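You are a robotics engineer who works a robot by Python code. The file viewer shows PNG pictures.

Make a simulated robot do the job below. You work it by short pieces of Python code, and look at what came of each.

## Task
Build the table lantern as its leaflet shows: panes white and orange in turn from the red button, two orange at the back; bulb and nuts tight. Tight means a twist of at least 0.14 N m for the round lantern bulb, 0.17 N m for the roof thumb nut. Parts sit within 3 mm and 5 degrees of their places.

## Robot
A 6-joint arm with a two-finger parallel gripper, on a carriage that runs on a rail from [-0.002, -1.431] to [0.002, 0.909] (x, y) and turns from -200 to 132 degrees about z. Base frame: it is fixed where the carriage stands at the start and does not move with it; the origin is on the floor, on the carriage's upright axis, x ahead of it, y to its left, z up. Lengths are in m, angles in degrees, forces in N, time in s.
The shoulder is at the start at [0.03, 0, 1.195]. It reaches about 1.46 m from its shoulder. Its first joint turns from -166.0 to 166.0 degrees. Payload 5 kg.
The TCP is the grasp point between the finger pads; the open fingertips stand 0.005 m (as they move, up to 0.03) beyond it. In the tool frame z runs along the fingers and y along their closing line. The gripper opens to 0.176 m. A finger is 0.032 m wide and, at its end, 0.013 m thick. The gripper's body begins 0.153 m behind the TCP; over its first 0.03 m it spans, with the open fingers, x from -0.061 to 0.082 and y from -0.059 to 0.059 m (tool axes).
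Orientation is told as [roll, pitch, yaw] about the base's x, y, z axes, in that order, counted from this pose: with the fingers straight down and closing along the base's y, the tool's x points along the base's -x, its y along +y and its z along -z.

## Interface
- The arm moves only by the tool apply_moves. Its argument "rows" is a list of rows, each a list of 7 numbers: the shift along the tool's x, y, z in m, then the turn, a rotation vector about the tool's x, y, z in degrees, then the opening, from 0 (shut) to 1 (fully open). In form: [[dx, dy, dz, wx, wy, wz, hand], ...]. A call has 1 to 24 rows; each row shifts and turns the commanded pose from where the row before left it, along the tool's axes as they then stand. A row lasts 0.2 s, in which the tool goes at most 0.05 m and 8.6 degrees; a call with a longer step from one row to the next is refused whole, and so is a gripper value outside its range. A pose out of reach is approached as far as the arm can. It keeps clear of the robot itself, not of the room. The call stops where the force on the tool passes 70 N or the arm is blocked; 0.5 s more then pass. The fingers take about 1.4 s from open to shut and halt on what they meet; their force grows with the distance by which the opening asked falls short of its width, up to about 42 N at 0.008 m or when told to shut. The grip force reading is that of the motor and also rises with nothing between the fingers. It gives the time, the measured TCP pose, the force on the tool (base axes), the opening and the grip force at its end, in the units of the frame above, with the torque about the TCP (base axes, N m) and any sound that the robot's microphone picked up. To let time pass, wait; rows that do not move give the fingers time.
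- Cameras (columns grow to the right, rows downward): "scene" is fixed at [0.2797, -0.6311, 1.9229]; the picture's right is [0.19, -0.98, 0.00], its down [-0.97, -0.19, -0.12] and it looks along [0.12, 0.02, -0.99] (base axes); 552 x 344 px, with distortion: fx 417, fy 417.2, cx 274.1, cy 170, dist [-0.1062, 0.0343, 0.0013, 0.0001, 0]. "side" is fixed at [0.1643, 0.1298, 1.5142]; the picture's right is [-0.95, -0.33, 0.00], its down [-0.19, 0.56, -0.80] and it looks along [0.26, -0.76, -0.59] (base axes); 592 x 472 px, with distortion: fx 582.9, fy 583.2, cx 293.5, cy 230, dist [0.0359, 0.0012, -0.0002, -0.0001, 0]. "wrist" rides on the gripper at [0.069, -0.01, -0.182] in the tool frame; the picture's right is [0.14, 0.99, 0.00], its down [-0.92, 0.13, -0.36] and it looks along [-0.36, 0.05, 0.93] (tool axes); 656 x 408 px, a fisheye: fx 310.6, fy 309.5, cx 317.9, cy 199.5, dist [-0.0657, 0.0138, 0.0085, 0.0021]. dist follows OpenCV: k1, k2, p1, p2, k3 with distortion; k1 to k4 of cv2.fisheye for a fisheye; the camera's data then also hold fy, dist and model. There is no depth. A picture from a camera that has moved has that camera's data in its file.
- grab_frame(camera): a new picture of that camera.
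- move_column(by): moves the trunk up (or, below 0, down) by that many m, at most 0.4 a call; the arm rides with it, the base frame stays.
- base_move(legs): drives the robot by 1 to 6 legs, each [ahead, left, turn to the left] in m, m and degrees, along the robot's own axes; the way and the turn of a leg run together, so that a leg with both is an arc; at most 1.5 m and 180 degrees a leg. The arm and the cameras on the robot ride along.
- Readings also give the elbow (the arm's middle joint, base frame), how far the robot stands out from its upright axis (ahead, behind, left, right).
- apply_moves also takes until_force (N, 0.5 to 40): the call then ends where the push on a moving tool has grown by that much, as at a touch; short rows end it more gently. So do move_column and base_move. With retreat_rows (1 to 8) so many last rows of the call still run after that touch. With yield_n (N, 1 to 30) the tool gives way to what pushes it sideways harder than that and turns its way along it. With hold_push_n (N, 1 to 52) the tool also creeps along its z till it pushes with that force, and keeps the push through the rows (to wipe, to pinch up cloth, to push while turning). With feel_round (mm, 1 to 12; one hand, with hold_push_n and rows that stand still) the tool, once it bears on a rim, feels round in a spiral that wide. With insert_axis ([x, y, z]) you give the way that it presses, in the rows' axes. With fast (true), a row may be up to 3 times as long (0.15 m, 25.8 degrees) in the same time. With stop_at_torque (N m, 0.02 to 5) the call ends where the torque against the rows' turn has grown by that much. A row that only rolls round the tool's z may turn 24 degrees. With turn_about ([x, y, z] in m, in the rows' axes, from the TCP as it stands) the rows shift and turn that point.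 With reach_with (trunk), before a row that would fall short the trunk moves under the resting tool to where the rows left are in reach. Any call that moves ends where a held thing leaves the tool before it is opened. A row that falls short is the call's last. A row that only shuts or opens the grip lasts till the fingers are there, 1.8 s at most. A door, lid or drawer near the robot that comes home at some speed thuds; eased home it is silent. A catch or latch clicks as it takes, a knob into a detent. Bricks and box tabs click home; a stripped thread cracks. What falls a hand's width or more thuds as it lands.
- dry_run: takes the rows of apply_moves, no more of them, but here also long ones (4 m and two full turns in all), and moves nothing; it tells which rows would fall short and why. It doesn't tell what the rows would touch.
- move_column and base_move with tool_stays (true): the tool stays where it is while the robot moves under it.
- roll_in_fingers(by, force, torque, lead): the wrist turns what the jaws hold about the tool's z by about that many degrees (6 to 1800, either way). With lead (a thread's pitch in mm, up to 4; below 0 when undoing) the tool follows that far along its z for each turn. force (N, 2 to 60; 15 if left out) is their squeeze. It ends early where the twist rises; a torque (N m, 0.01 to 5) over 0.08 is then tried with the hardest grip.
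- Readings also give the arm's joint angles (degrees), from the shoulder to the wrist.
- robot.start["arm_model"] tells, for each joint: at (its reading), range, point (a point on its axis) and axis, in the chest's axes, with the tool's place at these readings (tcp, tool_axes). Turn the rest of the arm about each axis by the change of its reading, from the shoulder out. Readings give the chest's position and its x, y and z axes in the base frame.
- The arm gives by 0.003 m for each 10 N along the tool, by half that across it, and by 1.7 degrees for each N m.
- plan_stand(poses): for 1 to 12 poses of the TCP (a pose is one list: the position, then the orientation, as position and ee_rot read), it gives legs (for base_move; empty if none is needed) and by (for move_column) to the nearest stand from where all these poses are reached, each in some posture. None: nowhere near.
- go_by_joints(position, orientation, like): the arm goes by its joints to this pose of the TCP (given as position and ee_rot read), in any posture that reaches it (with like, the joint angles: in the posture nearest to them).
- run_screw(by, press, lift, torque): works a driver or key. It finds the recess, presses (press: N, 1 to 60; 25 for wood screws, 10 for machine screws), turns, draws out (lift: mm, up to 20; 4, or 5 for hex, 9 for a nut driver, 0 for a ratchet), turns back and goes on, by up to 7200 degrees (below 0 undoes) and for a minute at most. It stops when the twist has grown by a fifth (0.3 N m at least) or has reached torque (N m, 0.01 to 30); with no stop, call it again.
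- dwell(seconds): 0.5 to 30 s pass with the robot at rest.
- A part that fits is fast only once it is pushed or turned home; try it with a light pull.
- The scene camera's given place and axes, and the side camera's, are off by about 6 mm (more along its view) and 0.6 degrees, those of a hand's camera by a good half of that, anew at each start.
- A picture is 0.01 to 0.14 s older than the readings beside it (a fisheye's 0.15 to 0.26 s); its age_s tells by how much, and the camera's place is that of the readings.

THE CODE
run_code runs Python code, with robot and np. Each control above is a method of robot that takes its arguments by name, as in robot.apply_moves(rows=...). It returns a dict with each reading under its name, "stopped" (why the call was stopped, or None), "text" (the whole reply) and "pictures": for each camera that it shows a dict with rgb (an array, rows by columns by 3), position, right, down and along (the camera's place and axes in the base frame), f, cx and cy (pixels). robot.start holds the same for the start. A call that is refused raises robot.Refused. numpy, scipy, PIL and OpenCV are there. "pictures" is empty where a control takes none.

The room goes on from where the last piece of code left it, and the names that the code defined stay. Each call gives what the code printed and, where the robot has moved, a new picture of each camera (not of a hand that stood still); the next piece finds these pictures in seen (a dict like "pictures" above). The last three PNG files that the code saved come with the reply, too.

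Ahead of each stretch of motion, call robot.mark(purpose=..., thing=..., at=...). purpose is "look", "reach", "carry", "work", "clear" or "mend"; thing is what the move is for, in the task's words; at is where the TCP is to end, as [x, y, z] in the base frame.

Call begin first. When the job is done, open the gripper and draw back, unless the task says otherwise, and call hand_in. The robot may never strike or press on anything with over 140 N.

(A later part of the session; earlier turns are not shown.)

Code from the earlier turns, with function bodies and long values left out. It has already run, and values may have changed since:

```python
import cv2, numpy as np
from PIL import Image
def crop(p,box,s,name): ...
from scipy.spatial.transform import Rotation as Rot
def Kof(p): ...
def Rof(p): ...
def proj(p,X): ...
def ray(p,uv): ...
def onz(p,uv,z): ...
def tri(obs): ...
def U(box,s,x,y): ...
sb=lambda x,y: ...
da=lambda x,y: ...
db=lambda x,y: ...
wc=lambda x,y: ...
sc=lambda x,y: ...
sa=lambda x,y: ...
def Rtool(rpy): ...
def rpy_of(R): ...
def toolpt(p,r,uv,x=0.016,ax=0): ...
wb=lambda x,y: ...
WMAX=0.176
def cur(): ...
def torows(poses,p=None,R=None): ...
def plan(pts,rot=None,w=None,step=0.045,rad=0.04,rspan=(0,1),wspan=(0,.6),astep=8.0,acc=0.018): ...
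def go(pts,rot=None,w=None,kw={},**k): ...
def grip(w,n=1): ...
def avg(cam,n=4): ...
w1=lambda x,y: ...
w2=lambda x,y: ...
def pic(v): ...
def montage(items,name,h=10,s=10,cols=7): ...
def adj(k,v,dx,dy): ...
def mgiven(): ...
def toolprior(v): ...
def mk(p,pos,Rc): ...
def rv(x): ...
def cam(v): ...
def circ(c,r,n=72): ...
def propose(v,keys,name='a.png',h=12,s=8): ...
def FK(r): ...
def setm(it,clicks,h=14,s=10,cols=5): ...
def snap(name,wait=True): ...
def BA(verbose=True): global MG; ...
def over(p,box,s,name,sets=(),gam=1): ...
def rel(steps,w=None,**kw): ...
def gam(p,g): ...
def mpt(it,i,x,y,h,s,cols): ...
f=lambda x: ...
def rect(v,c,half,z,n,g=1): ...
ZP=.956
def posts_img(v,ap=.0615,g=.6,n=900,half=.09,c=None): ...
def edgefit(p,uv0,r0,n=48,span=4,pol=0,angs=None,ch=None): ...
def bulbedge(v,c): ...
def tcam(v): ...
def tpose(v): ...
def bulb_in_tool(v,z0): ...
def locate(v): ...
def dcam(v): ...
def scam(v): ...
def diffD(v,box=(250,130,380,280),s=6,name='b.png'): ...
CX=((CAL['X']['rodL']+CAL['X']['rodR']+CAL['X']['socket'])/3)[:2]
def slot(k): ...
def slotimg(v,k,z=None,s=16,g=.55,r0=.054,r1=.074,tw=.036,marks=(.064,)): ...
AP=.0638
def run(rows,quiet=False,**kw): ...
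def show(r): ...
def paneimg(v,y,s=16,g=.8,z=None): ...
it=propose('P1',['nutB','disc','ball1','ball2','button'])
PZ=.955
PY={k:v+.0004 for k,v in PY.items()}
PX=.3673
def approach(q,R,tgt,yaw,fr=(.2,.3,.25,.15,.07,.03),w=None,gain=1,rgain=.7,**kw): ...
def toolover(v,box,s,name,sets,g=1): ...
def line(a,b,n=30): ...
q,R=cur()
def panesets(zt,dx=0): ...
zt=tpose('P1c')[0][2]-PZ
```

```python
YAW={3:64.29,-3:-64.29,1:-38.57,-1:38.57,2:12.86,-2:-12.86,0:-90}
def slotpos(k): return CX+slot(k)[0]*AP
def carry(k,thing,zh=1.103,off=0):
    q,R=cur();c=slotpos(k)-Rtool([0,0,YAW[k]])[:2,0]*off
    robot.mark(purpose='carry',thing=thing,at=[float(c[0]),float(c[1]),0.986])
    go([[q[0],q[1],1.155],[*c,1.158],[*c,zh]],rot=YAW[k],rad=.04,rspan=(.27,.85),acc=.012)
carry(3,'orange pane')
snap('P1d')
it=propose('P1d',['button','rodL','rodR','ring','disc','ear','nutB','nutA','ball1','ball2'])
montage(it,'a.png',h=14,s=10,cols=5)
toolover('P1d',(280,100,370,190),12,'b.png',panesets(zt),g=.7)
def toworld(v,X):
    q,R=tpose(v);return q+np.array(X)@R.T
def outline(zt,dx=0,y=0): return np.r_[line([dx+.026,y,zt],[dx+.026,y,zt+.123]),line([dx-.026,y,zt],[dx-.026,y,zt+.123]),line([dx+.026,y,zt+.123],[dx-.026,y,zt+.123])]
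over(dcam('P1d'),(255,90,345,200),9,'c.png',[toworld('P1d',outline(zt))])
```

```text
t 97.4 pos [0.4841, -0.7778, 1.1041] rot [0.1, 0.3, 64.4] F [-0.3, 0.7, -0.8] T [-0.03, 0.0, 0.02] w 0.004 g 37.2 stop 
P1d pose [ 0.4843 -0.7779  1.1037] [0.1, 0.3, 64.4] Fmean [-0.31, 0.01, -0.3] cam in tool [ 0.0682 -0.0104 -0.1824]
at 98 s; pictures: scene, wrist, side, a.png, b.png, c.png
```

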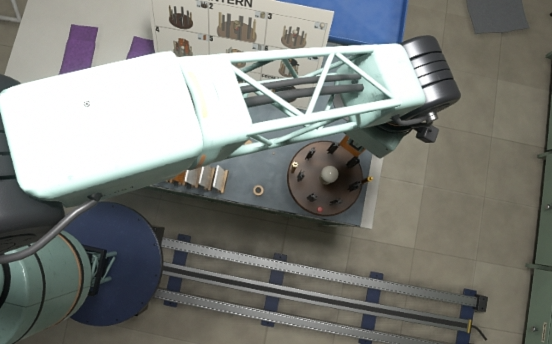

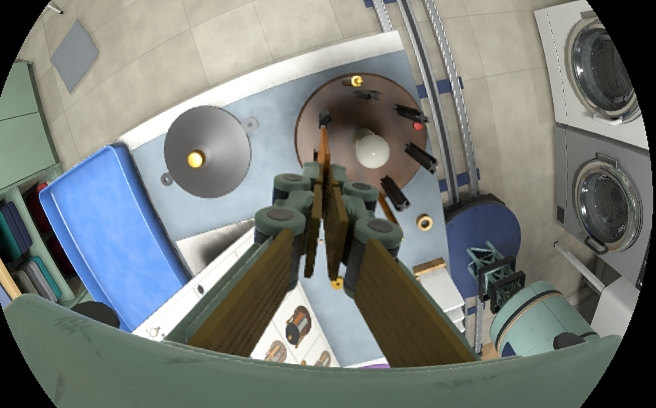

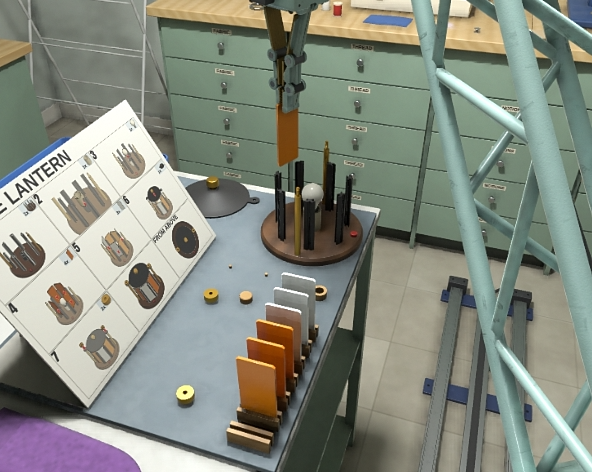

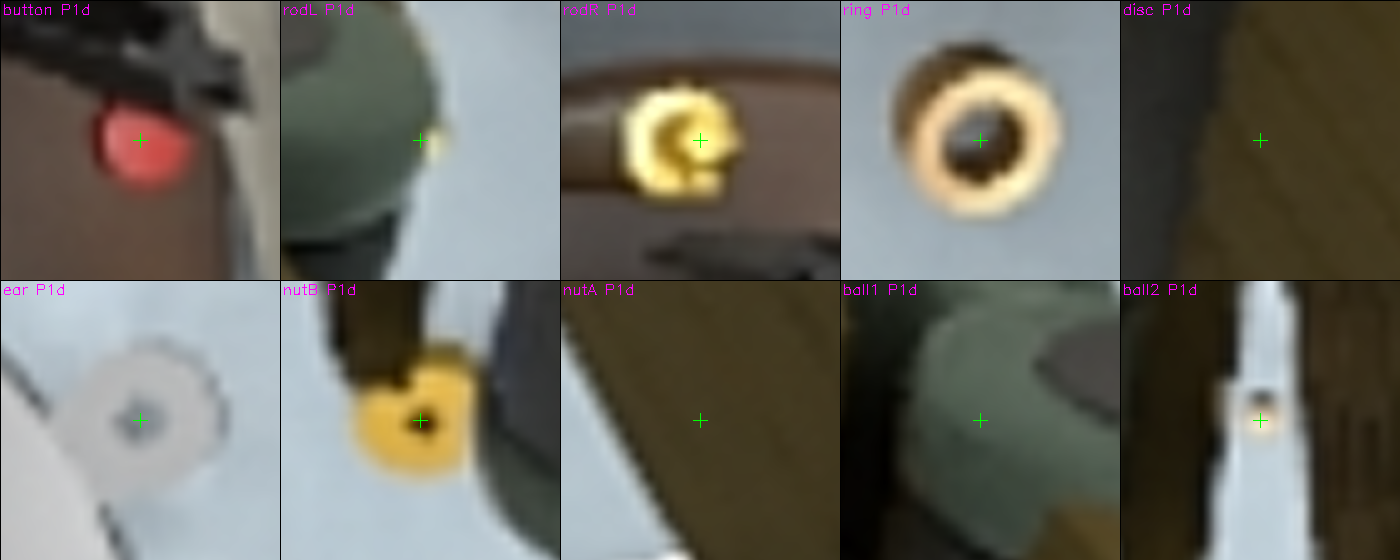

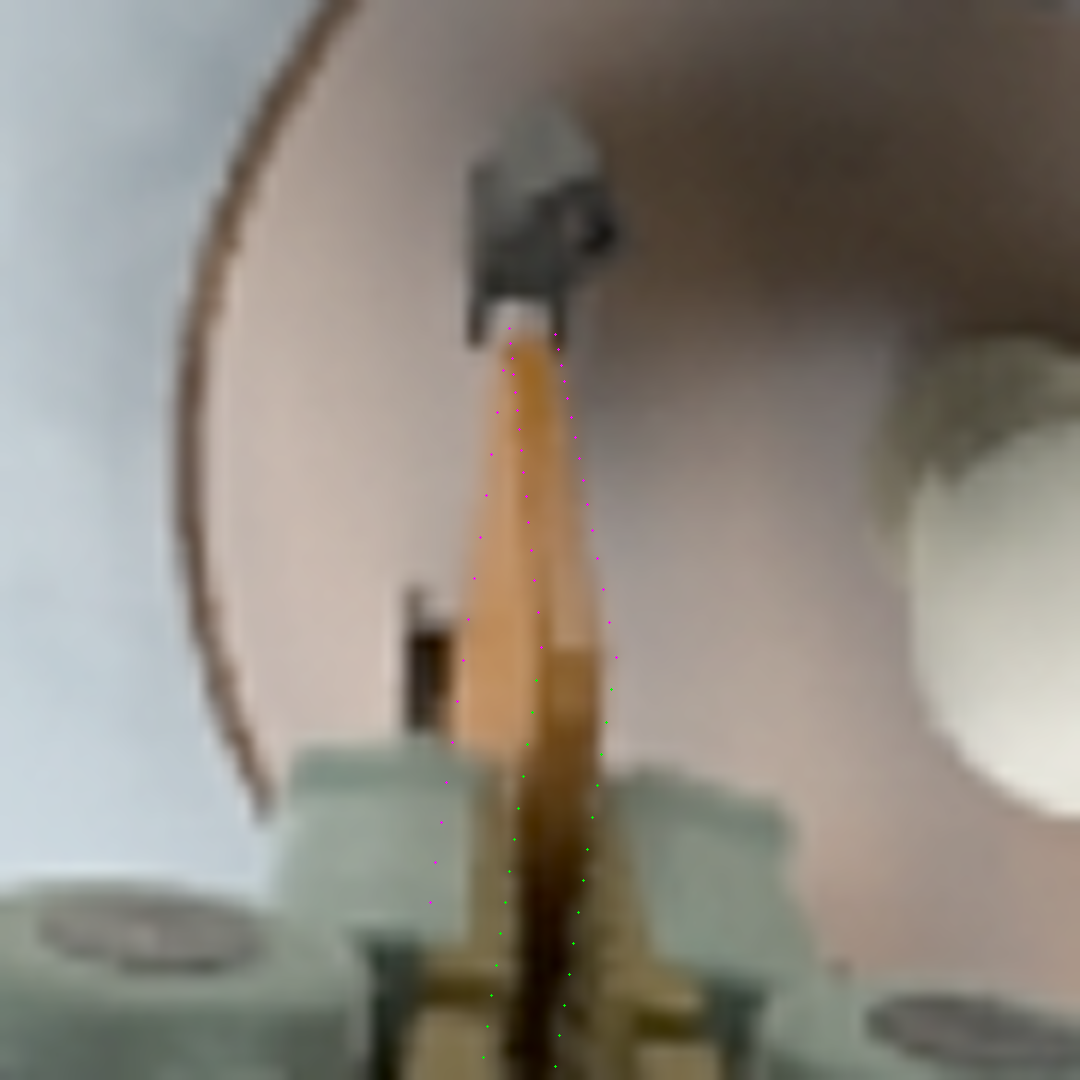

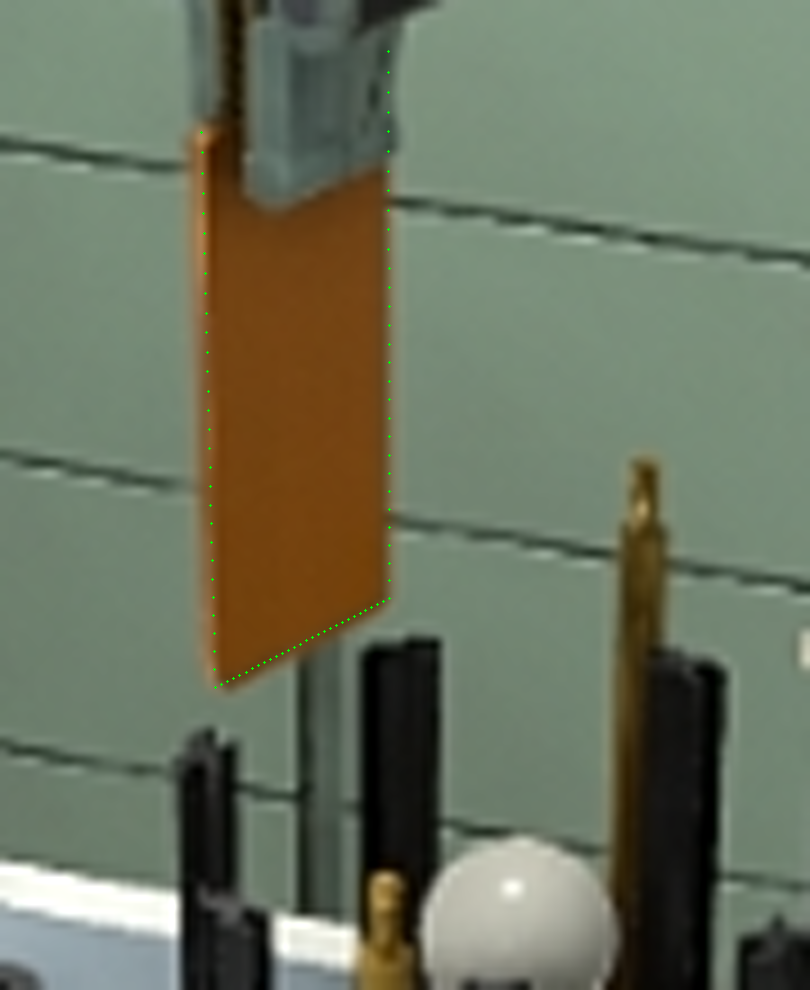

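```python
setm(it,[(146,144),None,(707,139),(985,143),None,(140,421),(421,423),None,None,(1262,417)])
PH=.123
def paneerr(v,k,zt,dx=0,dy=-.0002,loc=True):
    q,R=locate(v) if loc else tpose(v);b=q+R@[dx,dy,zt+PH];d=slotpos(k)-b[:2];Rt=Rtool([0,0,YAW[k]])
    a=Rot.from_matrix(Rt@R.T).as_rotvec(degrees=True)
    print('foot',b,'need (tool x,y) mm',1000*Rt[:2,:2].T@d,'rot',a);return b,d,a
b,d,a=paneerr('P1d',3,zt)
def lower_to(b,d,a,z,zt,rg=.7,**kw):
    dz=z-b[2]
    return rel([[*(d*.5),dz*.3,*(a*rg*.5)],[*(d*.5),dz*.3,*(a*rg*.5)],[0,0,dz*.25,0,0,0],[0,0,dz*.15,0,0,0]],turn_about=[0,0,float(zt+PH)],**kw)
lower_to(b,d,a,ZP+.003,zt)
snap('P1e')
def slotsets(k,z=None):
    z=ZP if z is None else z
    n,t=slot(k);c=slotpos(k);P_=lambda a,b:[*(c+n*a+t*b),z];L=[]
    for s in (1,-1): L+=[line(P_(-.0026,s*.022),P_(-.0026,s*.0265),6),line(P_(.0026,s*.022),P_(.0026,s*.0265),6),line(P_(-.0026,s*.0265),P_(.0026,s*.0265),6),line(P_(.0044,s*.022),P_(.0044,s*.029),6)]
    return np.concatenate(L)
def panelook(v,k,zt,keys,dx=0):
    global it
    it=propose(v,keys);montage(it,'a.png',h=14,s=10,cols=5)
    over(cam(v),(295,100,355,160),16,'b.png',[slotsets(k),toworld(v,panesets(zt,dx)[1])],gam=.6)
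panelook('P1e',3,zt,['button','rodR','ring','ear','nutB']);paneerr('P1e',3,zt,loc=False)
```

```text
P1d true [ 0.4849 -0.7782  1.1029] [ 0.1233  0.3469 64.4766] rms 0.203605339514591
foot [ 0.4844 -0.7789  0.9689] need (tool x,y) mm [-0.0131 -0.2135] rot [ 0.2595 -0.2612 -0.1863]
t 99.0 pos [0.4844, -0.7788, 1.0929] rot [0.0, -0.2, 64.4] F [0.0, -0.1, -0.9] T [0.02, 0.06, -0.01] w 0.004 g 37.1 stop 
P1e pose [ 0.4844 -0.7789  1.093 ] [0.0, -0.2, 64.4] Fmean [0.19, 0.12, -0.42] cam in tool [ 0.0671 -0.0104 -0.1827]
foot [ 0.4853 -0.7781  0.9588] need (tool x,y) mm [1.0421 0.2266] rot [-0.2363  0.106  -0.1607]
at 99 s; pictures: scene, wrist, side, a.png, b.png
```

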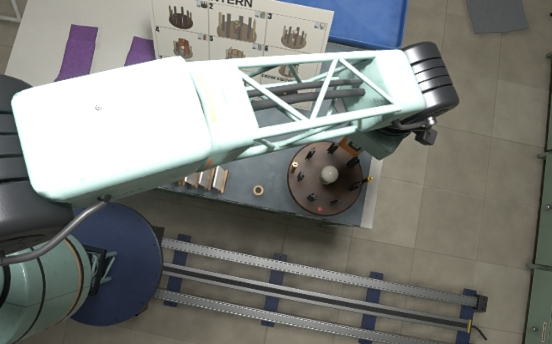

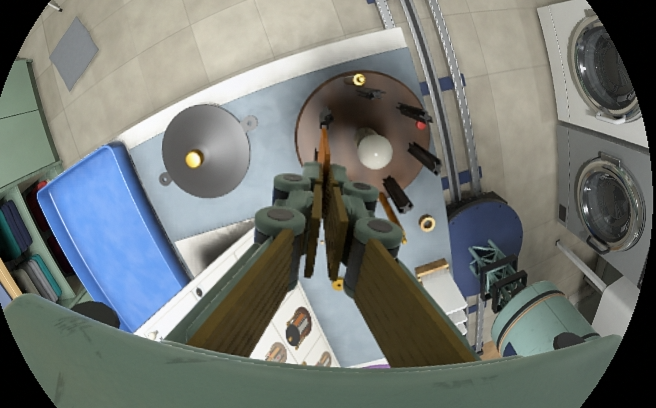

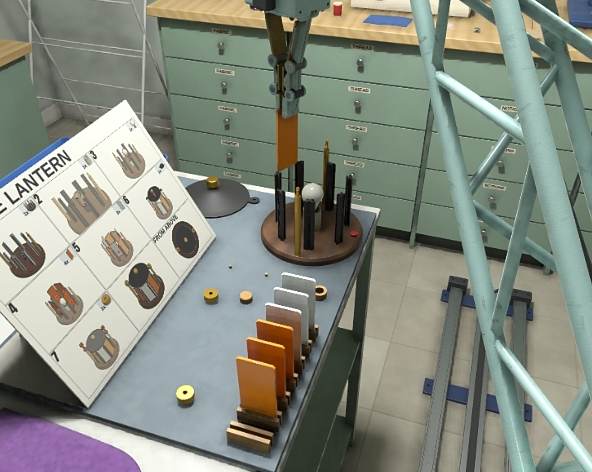

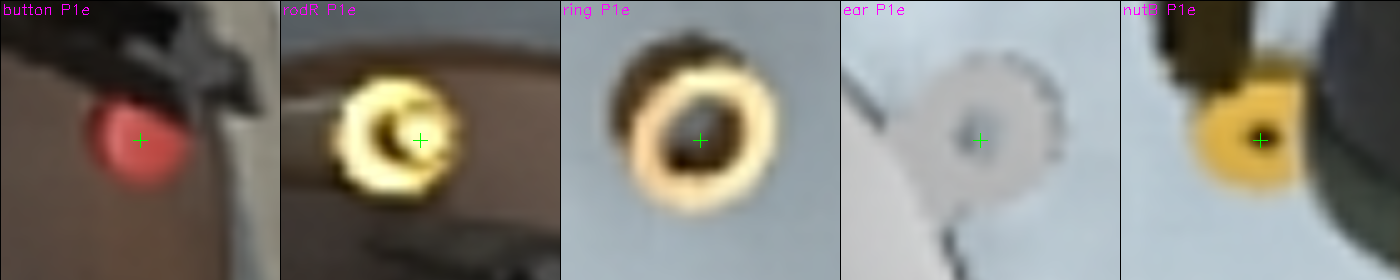

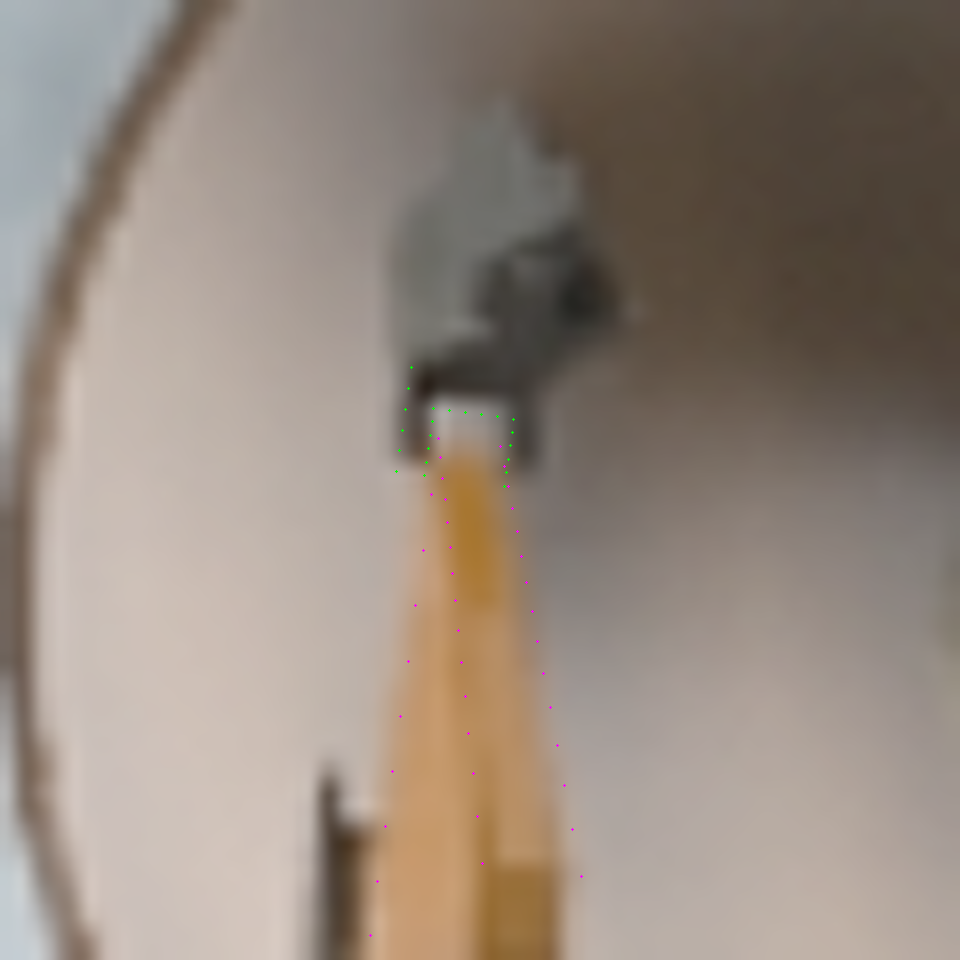

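```python
setm(it,[(145,141),(423,137),(704,137),(980,137),(1262,138)])
b,d,a=paneerr('P1e',3,zt,dy=-.0004)
rel([[*d,-.001]]+[[0,0,-.003]]*3+[[0,0,-.01]]*9+[[0,0,-.003]]*5,until_force=4)
snap('P1f')
crop(dcam('P1f'),(255,110,365,260),7,'a.png')
```

```text
P1e true [ 0.4852 -0.7784  1.0926] [-0.0126 -0.2837 64.4491] rms 0.15256678858929296
foot [ 0.4858 -0.778   0.9587] need (tool x,y) mm [1.3561 0.68  ] rot [-0.2503  0.134  -0.1591]
t 105.4 pos [0.4841, -0.7802, 0.9835] rot [0.0, -0.1, 64.4] F [0.6, -0.1, 0.2] T [0.04, 0.01, 0.01] w 0.004 g 37.4 stop stopped in row 18: the force on the tool changed by as much as was asked; the commanded po
P1f pose [ 0.4833 -0.7801  0.9849] [-0.1, -0.3, 64.2] Fmean [0.37, 0.01, 0.16] cam in tool [ 0.0671 -0.0108 -0.1816]
at 106 s; pictures: scene, wrist, side, a.png
```

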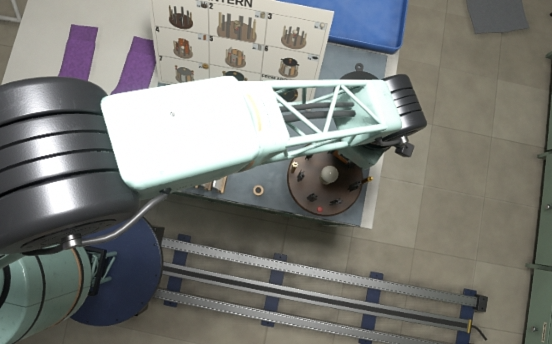

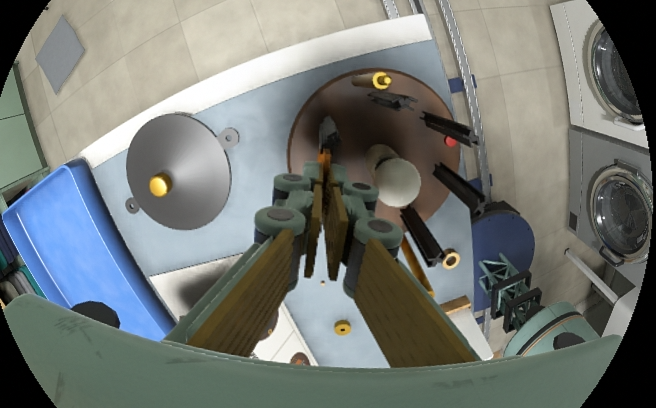

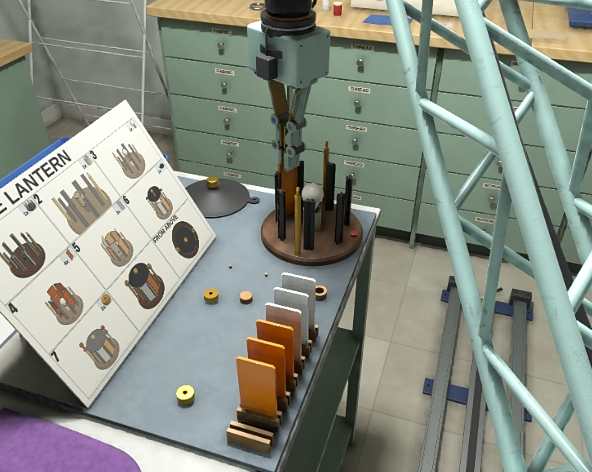

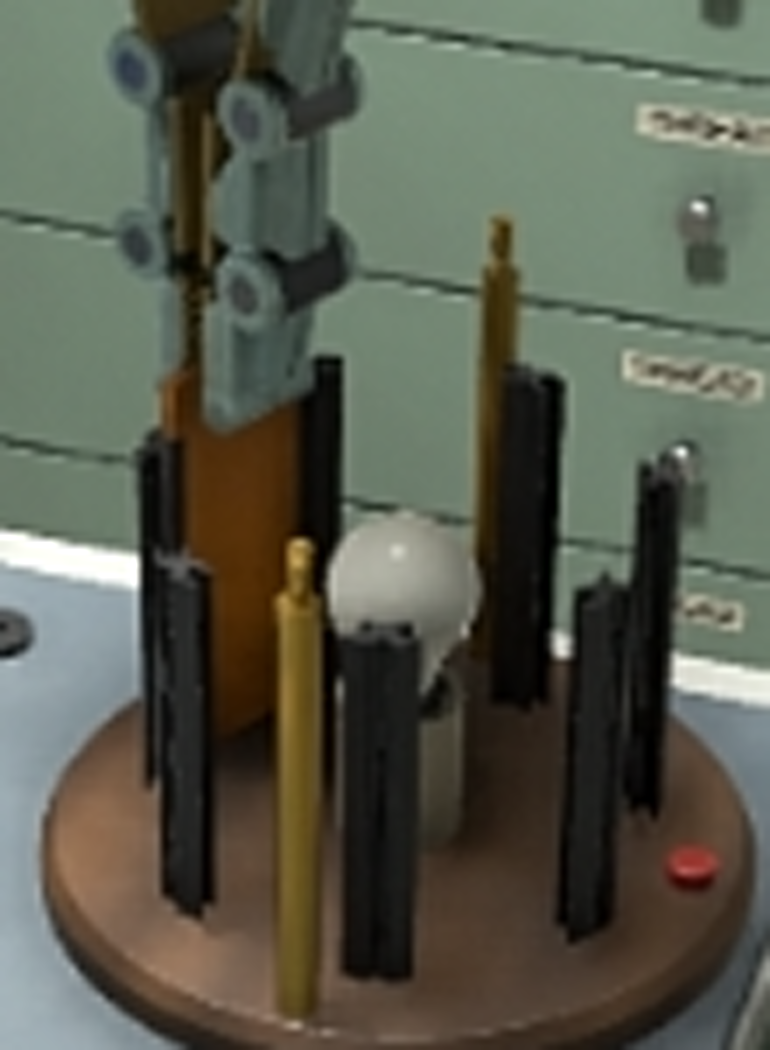

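```python
def fetch(name,prev,thing,offx=0,wrel=.018):
    q,R=cur()
    robot.mark(purpose='clear',thing=prev,at=[float(q[0]),float(q[1]),1.04])
    grip(wrel)
    y=PY[name]-.004;x=PX+offx
    robot.mark(purpose='reach',thing=thing,at=[x,float(y),0.967])
    go([[q[0],q[1],1.058],[x,y,1.05],[x,y,.997]],rot=0,w=.018,rad=.035,rspan=(.15,.85),wspan=(.2,1),acc=.012)
    q,R=cur()
    r=approach(q,R,[x,y,.967],0,fr=(.12,.18,.3,.22,.12,.06),gain=.8,until_force=4)
    snap(name+'a');q,R=tpose(name+'a')
    print('to rack centre',PX-q[0],PY[name]-.0046-q[1])
    toolover(name+'a',(270,110,380,240),8,'b.png',panesets(q[2]-PZ,offx))
fetch('o2','orange pane','orange pane')
```

```text
t 106.6 pos [0.4832, -0.7802, 0.9849] rot [-0.1, -0.3, 64.2] F [-0.2, -0.1, -0.1] T [0.0, -0.05, -0.03] w 0.0177 g 0.0 stop 
   | mean force: [0.44, 0.1, -0.09]
t 110.4 pos [0.3675, -0.3191, 0.9947] rot [-0.1, 0.1, 0.0] F [0.6, 0.1, -0.3] T [-0.03, 0.06, 0.01] w 0.0177 g 0.1 stop 
t 112.2 pos [0.3681, -0.3213, 0.9673] rot [-0.1, 0.1, 0.1] F [0.4, 0.0, -0.2] T [-0.01, 0.03, -0.02] w 0.0177 g 0.0 stop 
o2a pose [ 0.3679 -0.3212  0.9675] [-0.1, 0.1, 0.1] Fmean [0.75, 0.1, 0.12] cam in tool [ 0.0687 -0.0081 -0.1837]
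to rack centre -0.00039075595972087873 -0.0006554897387134884
at 113 s; pictures: scene, wrist, side, b.png
```

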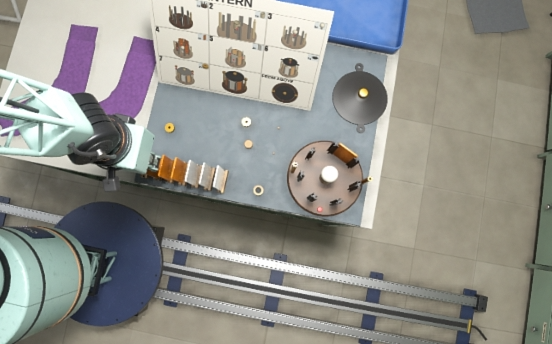

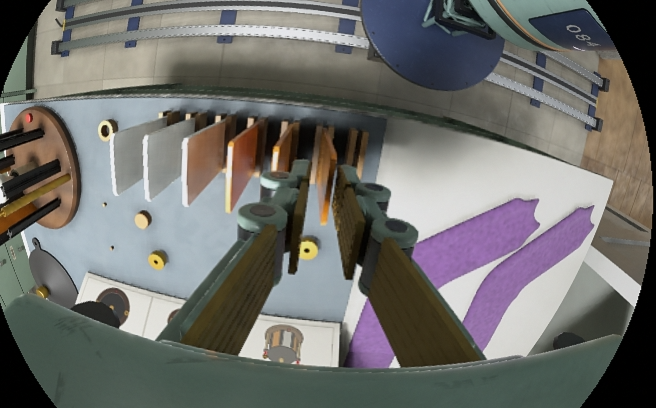

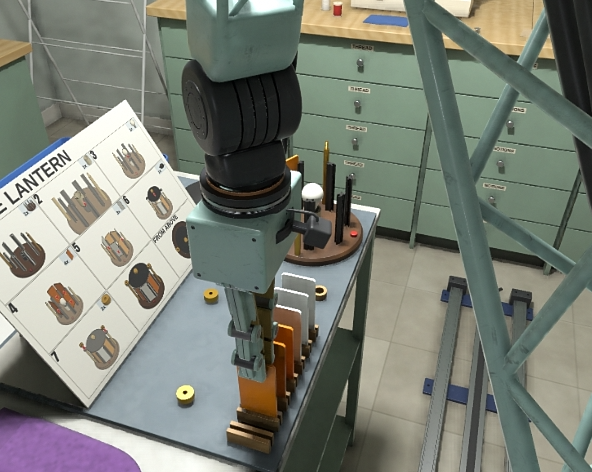

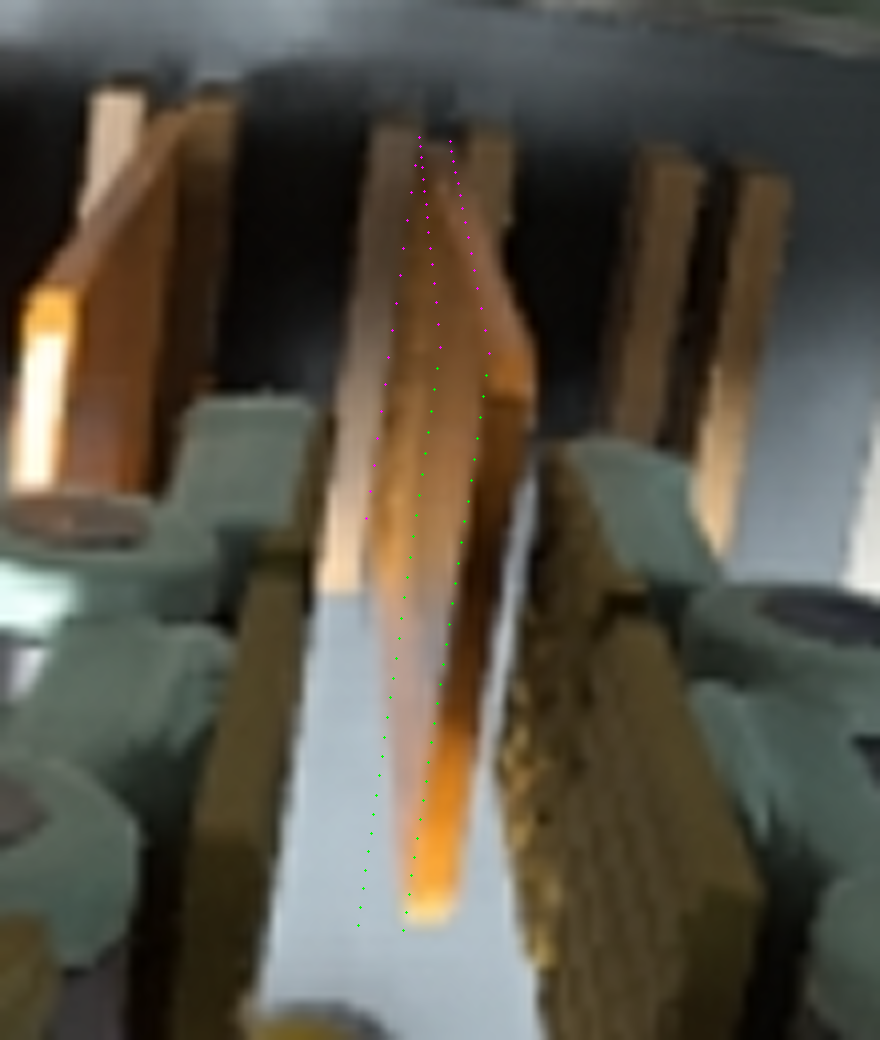

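```python
ALLK=['button','rodL','rodR','ring','disc','ear','nutB','nutA','ball1','ball2']
def take(name,k,thing,off=0):
    global zt
    zt=tpose(name+'a')[0][2]-PZ
    r=grip(0);assert .003<r['gripper_width']<.005
    carry(k,thing,zh=ZP+.007+PH+zt,off=off)
    snap(name+'b');panelook(name+'b',k,zt,ALLK,off);paneerr(name+'b',k,zt,dx=off,loc=False)
    u=proj(dcam(name+'b'),[*slotpos(k),1.0])[0].astype(int)
    over(dcam(name+'b'),(u[0]-45,u[1]-55,u[0]+45,u[1]+40),8,'c.png',[toworld(name+'b',outline(zt,off))])
take('o2',1,'orange pane')
```

```text
t 113.5 pos [0.3679, -0.3212, 0.9675] rot [-0.1, 0.1, 0.1] F [-0.2, -1.4, 0.6] T [-0.02, -0.01, 0.04] w 0.0039 g 37.0 stop 
   | mean force: [-0.07, -0.06, -0.18]
t 117.7 pos [0.3874, -0.8007, 1.0995] rot [0.0, 0.0, -38.3] F [-0.2, 0.2, 0.1] T [-0.01, 0.05, -0.03] w 0.0039 g 37.7 stop 
o2b pose [ 0.3873 -0.8009  1.0994] [0.1, 0.0, -38.3] Fmean [0.09, 0.41, -0.59] cam in tool [ 0.0679 -0.0086 -0.1825]
foot [ 0.3877 -0.8005  0.9634] need (tool x,y) mm [-0.1298 -0.6577] rot [-0.0933  0.0621 -0.3137]
at 118 s; pictures: scene, wrist, side, a.png, b.png, c.png
```

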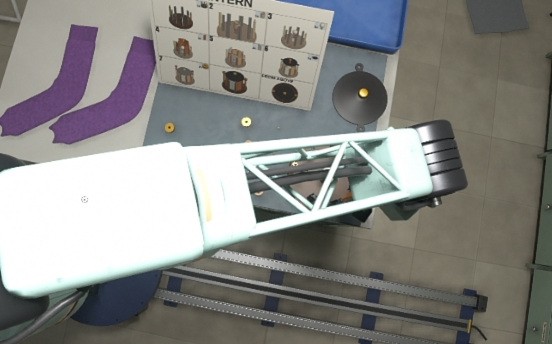

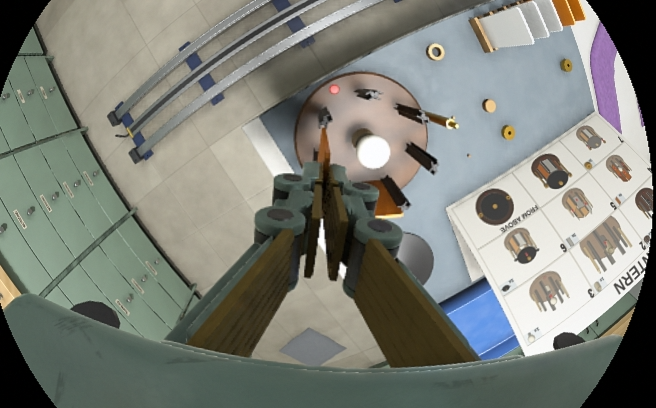

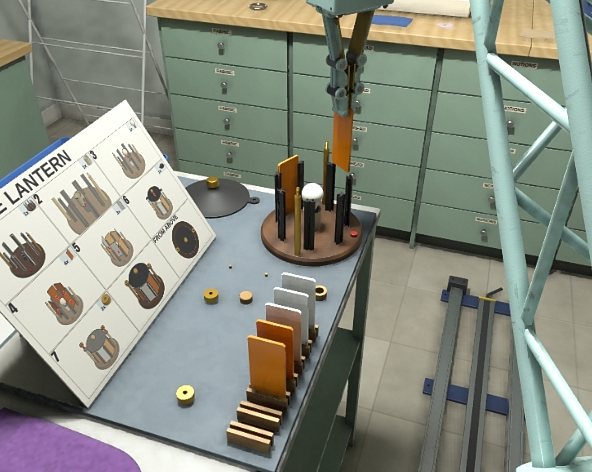

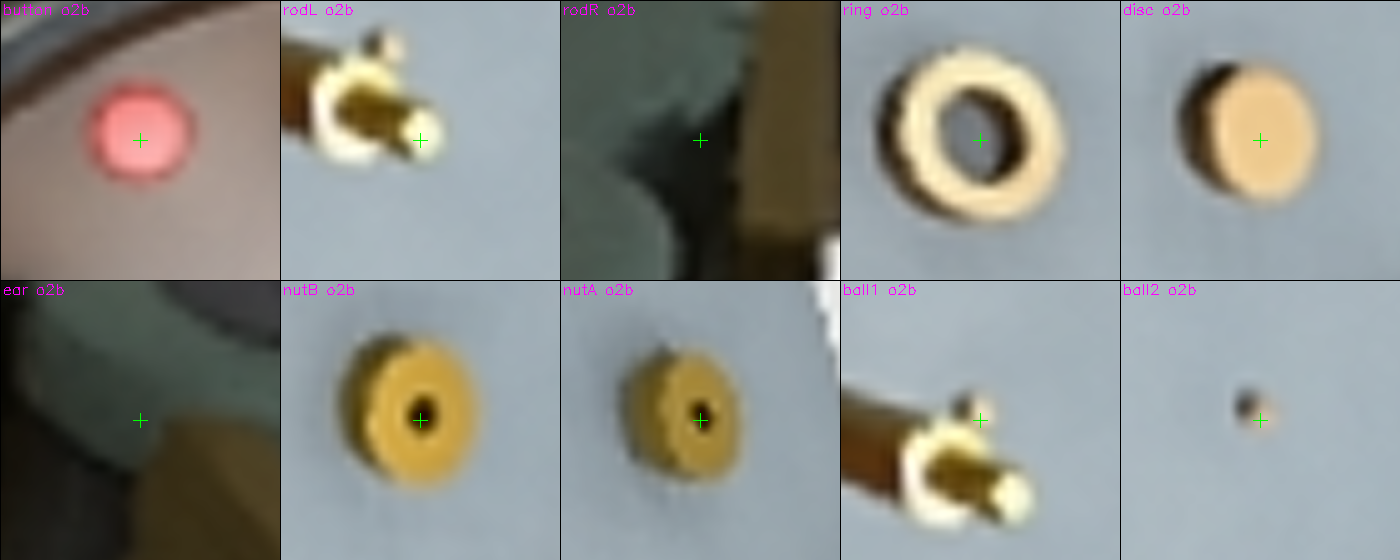

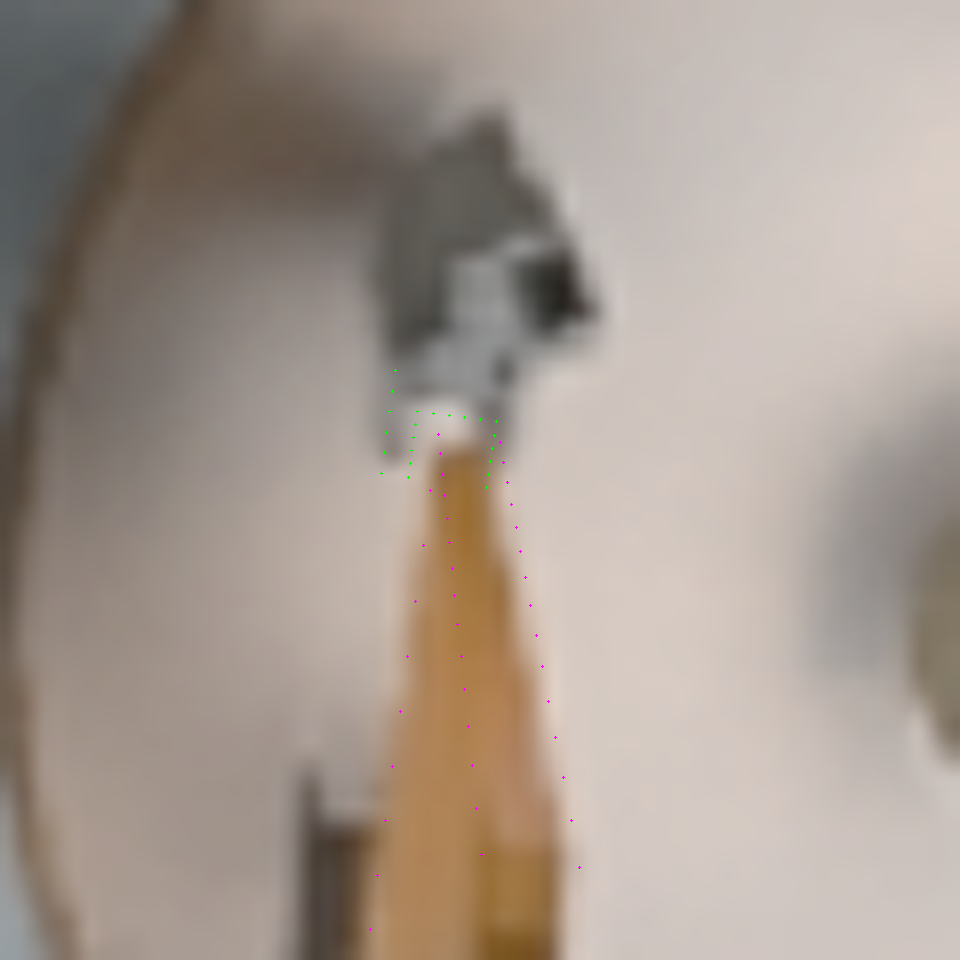

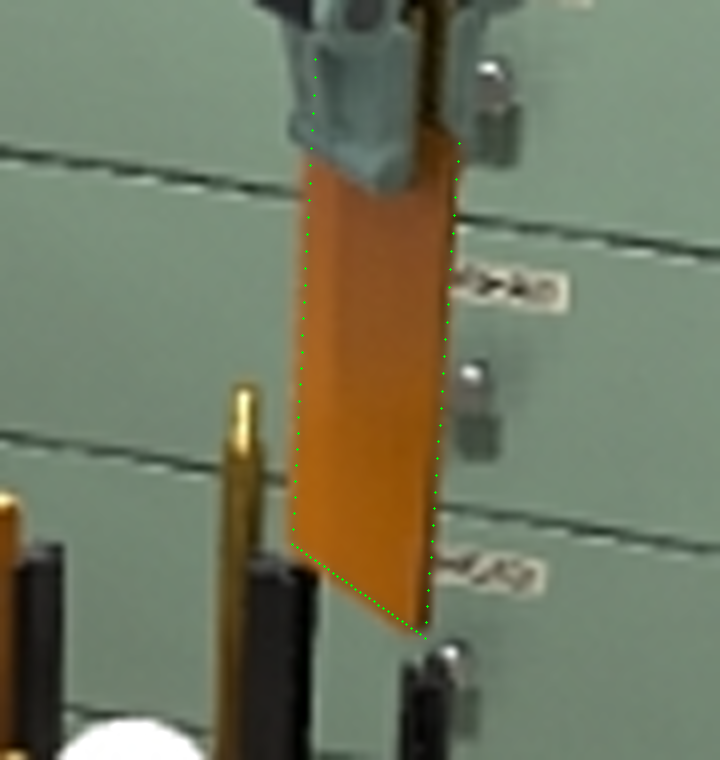

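```python
def insert(name,k,off=0,dy=-.0004,v=None):
    v=v or name+'b'
    b,d,a=paneerr(v,k,zt,dx=off,dy=dy)
    h=b[2]-ZP
    r=rel([[*(d*.6),-h*.25,0,0,a[2]*.4],[*(d*.4),-h*.35,0,0,a[2]*.3],[0,0,-h*.4]]+[[0,0,-.004]]*2+[[0,0,-.01]]*9+[[0,0,-.003]]*5,until_force=4)
    snap(name+'c');q,R=tpose(name+'c');print('foot z',q[2]-zt-PH)
    crop(dcam(name+'c'),(255,110,375,270),6,'a.png')
    over(cam(name+'c'),(295,100,355,170),14,'b.png',[slotsets(k)],gam=.6)
    return q[2]-zt-PH<.8525
setm(it,[(140,133),(422,133),None,(982,135),(1265,135),None,(423,415),(702,416),(981,411),(1260,411)])
ok=insert('o2',1)
if ok: fetch('o3','orange pane','orange pane')
```

```text
o2b true [ 0.3882 -0.801   1.099 ] [  0.1016  -0.0524 -38.2666] rms 0.1599128658021709
foot [ 0.3882 -0.8012  0.9634] need (tool x,y) mm [ 0.7033 -0.442 ] rot [-0.047   0.1042 -0.3035]
t 124.3 pos [0.3859, -0.8012, 0.9847] rot [0.0, 0.0, -38.7] F [1.2, -0.5, 0.3] T [0.02, -0.02, 0.05] w 0.0039 g 37.4 stop stopped in row 19: the force on the tool changed by as much as was asked; the commanded po
o2c pose [ 0.3859 -0.8012  0.9847] [0.0, 0.0, -38.7] Fmean [-0.13, 0.11, 0.15] cam in tool [ 0.0679 -0.0102 -0.1839]
foot z 0.8492971222576257
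t 125.3 pos [0.3859, -0.8012, 0.9847] rot [0.0, 0.0, -38.7] F [-0.6, 0.3, -0.3] T [-0.03, 0.01, 0.0] w 0.0179 g 0.1 stop 
   | mean force: [0.2, -0.28, 0.17]
t 128.9 pos [0.3678, -0.3553, 0.9987] rot [0.0, -0.1, 0.0] F [0.4, 0.5, 0.5] T [0.02, 0.04, -0.01] w 0.0179 g 0.0 stop 
t 130.7 pos [0.3674, -0.354, 0.9657] rot [0.0, -0.1, 0.0] F [0.3, 0.3, -0.5] T [-0.02, 0.02, 0.0] w 0.0179 g 0.2 stop 
o3a pose [ 0.3673 -0.3539  0.9659] [-0.1, -0.1, 0.0] Fmean [0.11, -0.16, -0.16] cam in tool [ 0.0685 -0.01   -0.1843]
to rack centre 7.901443335678326e-05 -0.001116161410476768
at 131 s; pictures: scene, wrist, side, a.png, b.png
```

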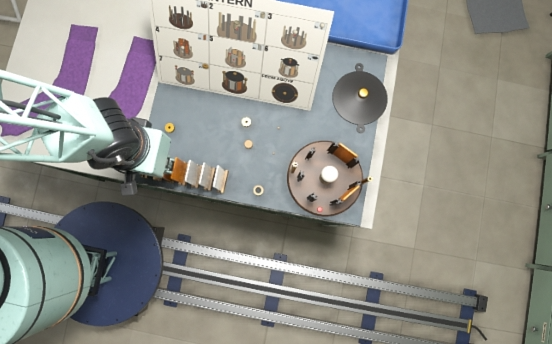

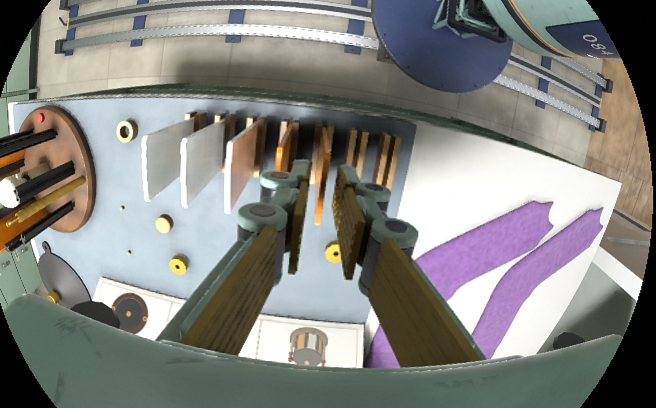

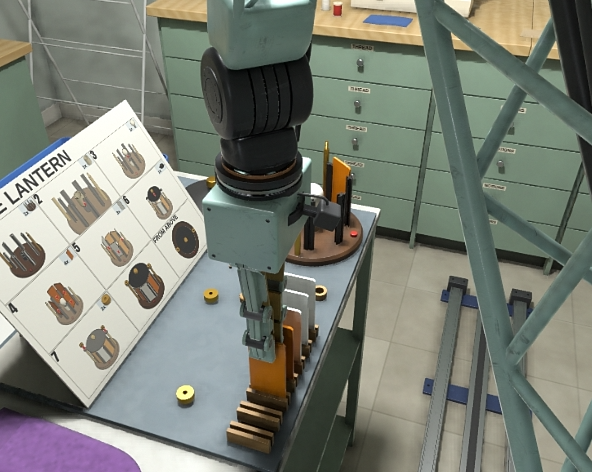

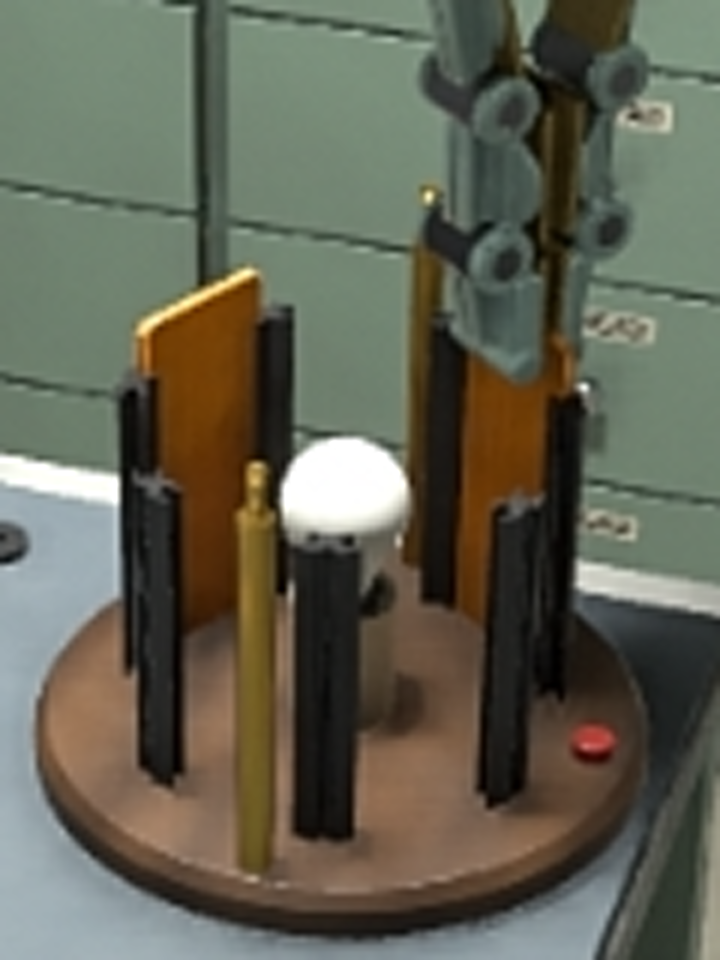

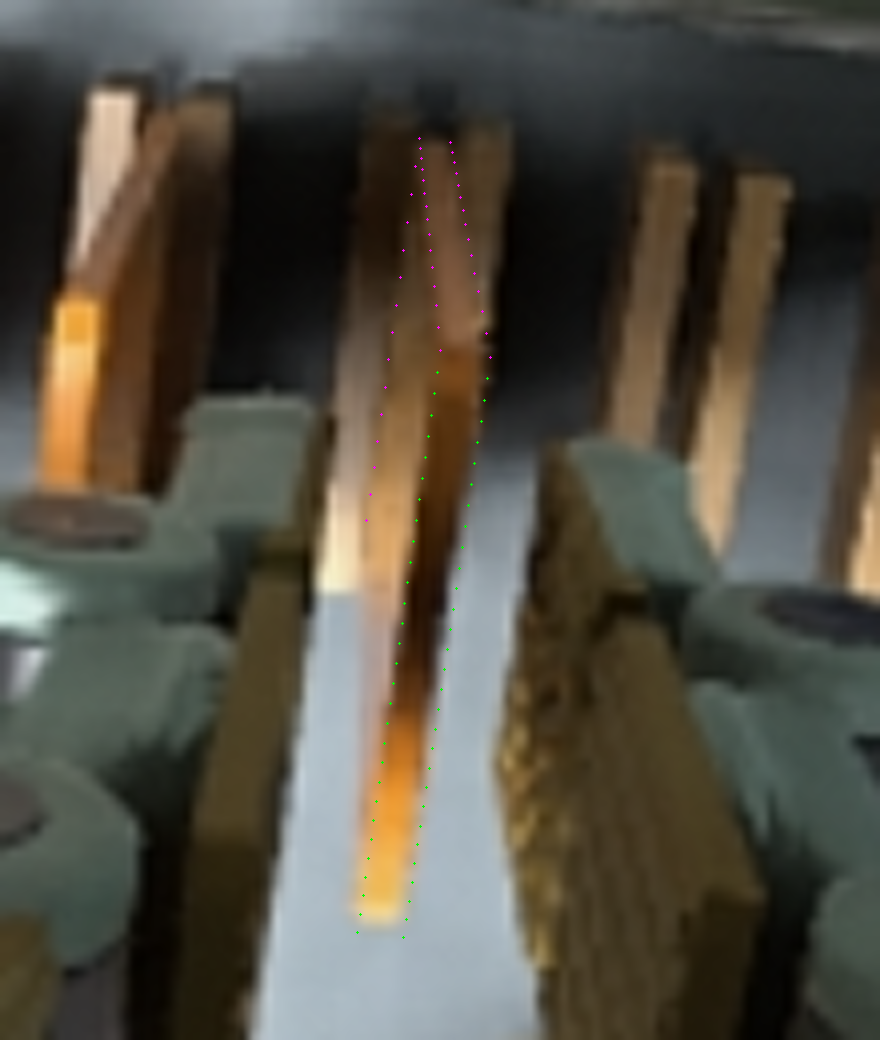

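```python
take('o3',-3,'orange pane',off=.0004)
```

```text
t 132.0 pos [0.3673, -0.3539, 0.9658] rot [-0.1, -0.1, 0.0] F [0.0, -0.3, 0.1] T [0.0, 0.03, -0.01] w 0.0038 g 36.8 stop 
   | mean force: [0.03, 0.06, 0.04]
t 136.0 pos [0.4857, -0.7253, 1.0947] rot [-0.1, 0.1, -64.3] F [0.8, -1.0, -0.2] T [0.02, 0.01, -0.01] w 0.0038 g 36.9 stop 
o3b pose [ 0.4857 -0.7254  1.0948] [-0.1, 0.2, -64.3] Fmean [0.04, 0.01, -0.59] cam in tool [ 0.0686 -0.0094 -0.1844]
foot [ 0.4848 -0.7246  0.9609] need (tool x,y) mm [1.0092 0.2676] rot [-0.1429 -0.2006  0.0184]
at 137 s; pictures: scene, wrist, side, a.png, b.png, c.png
```

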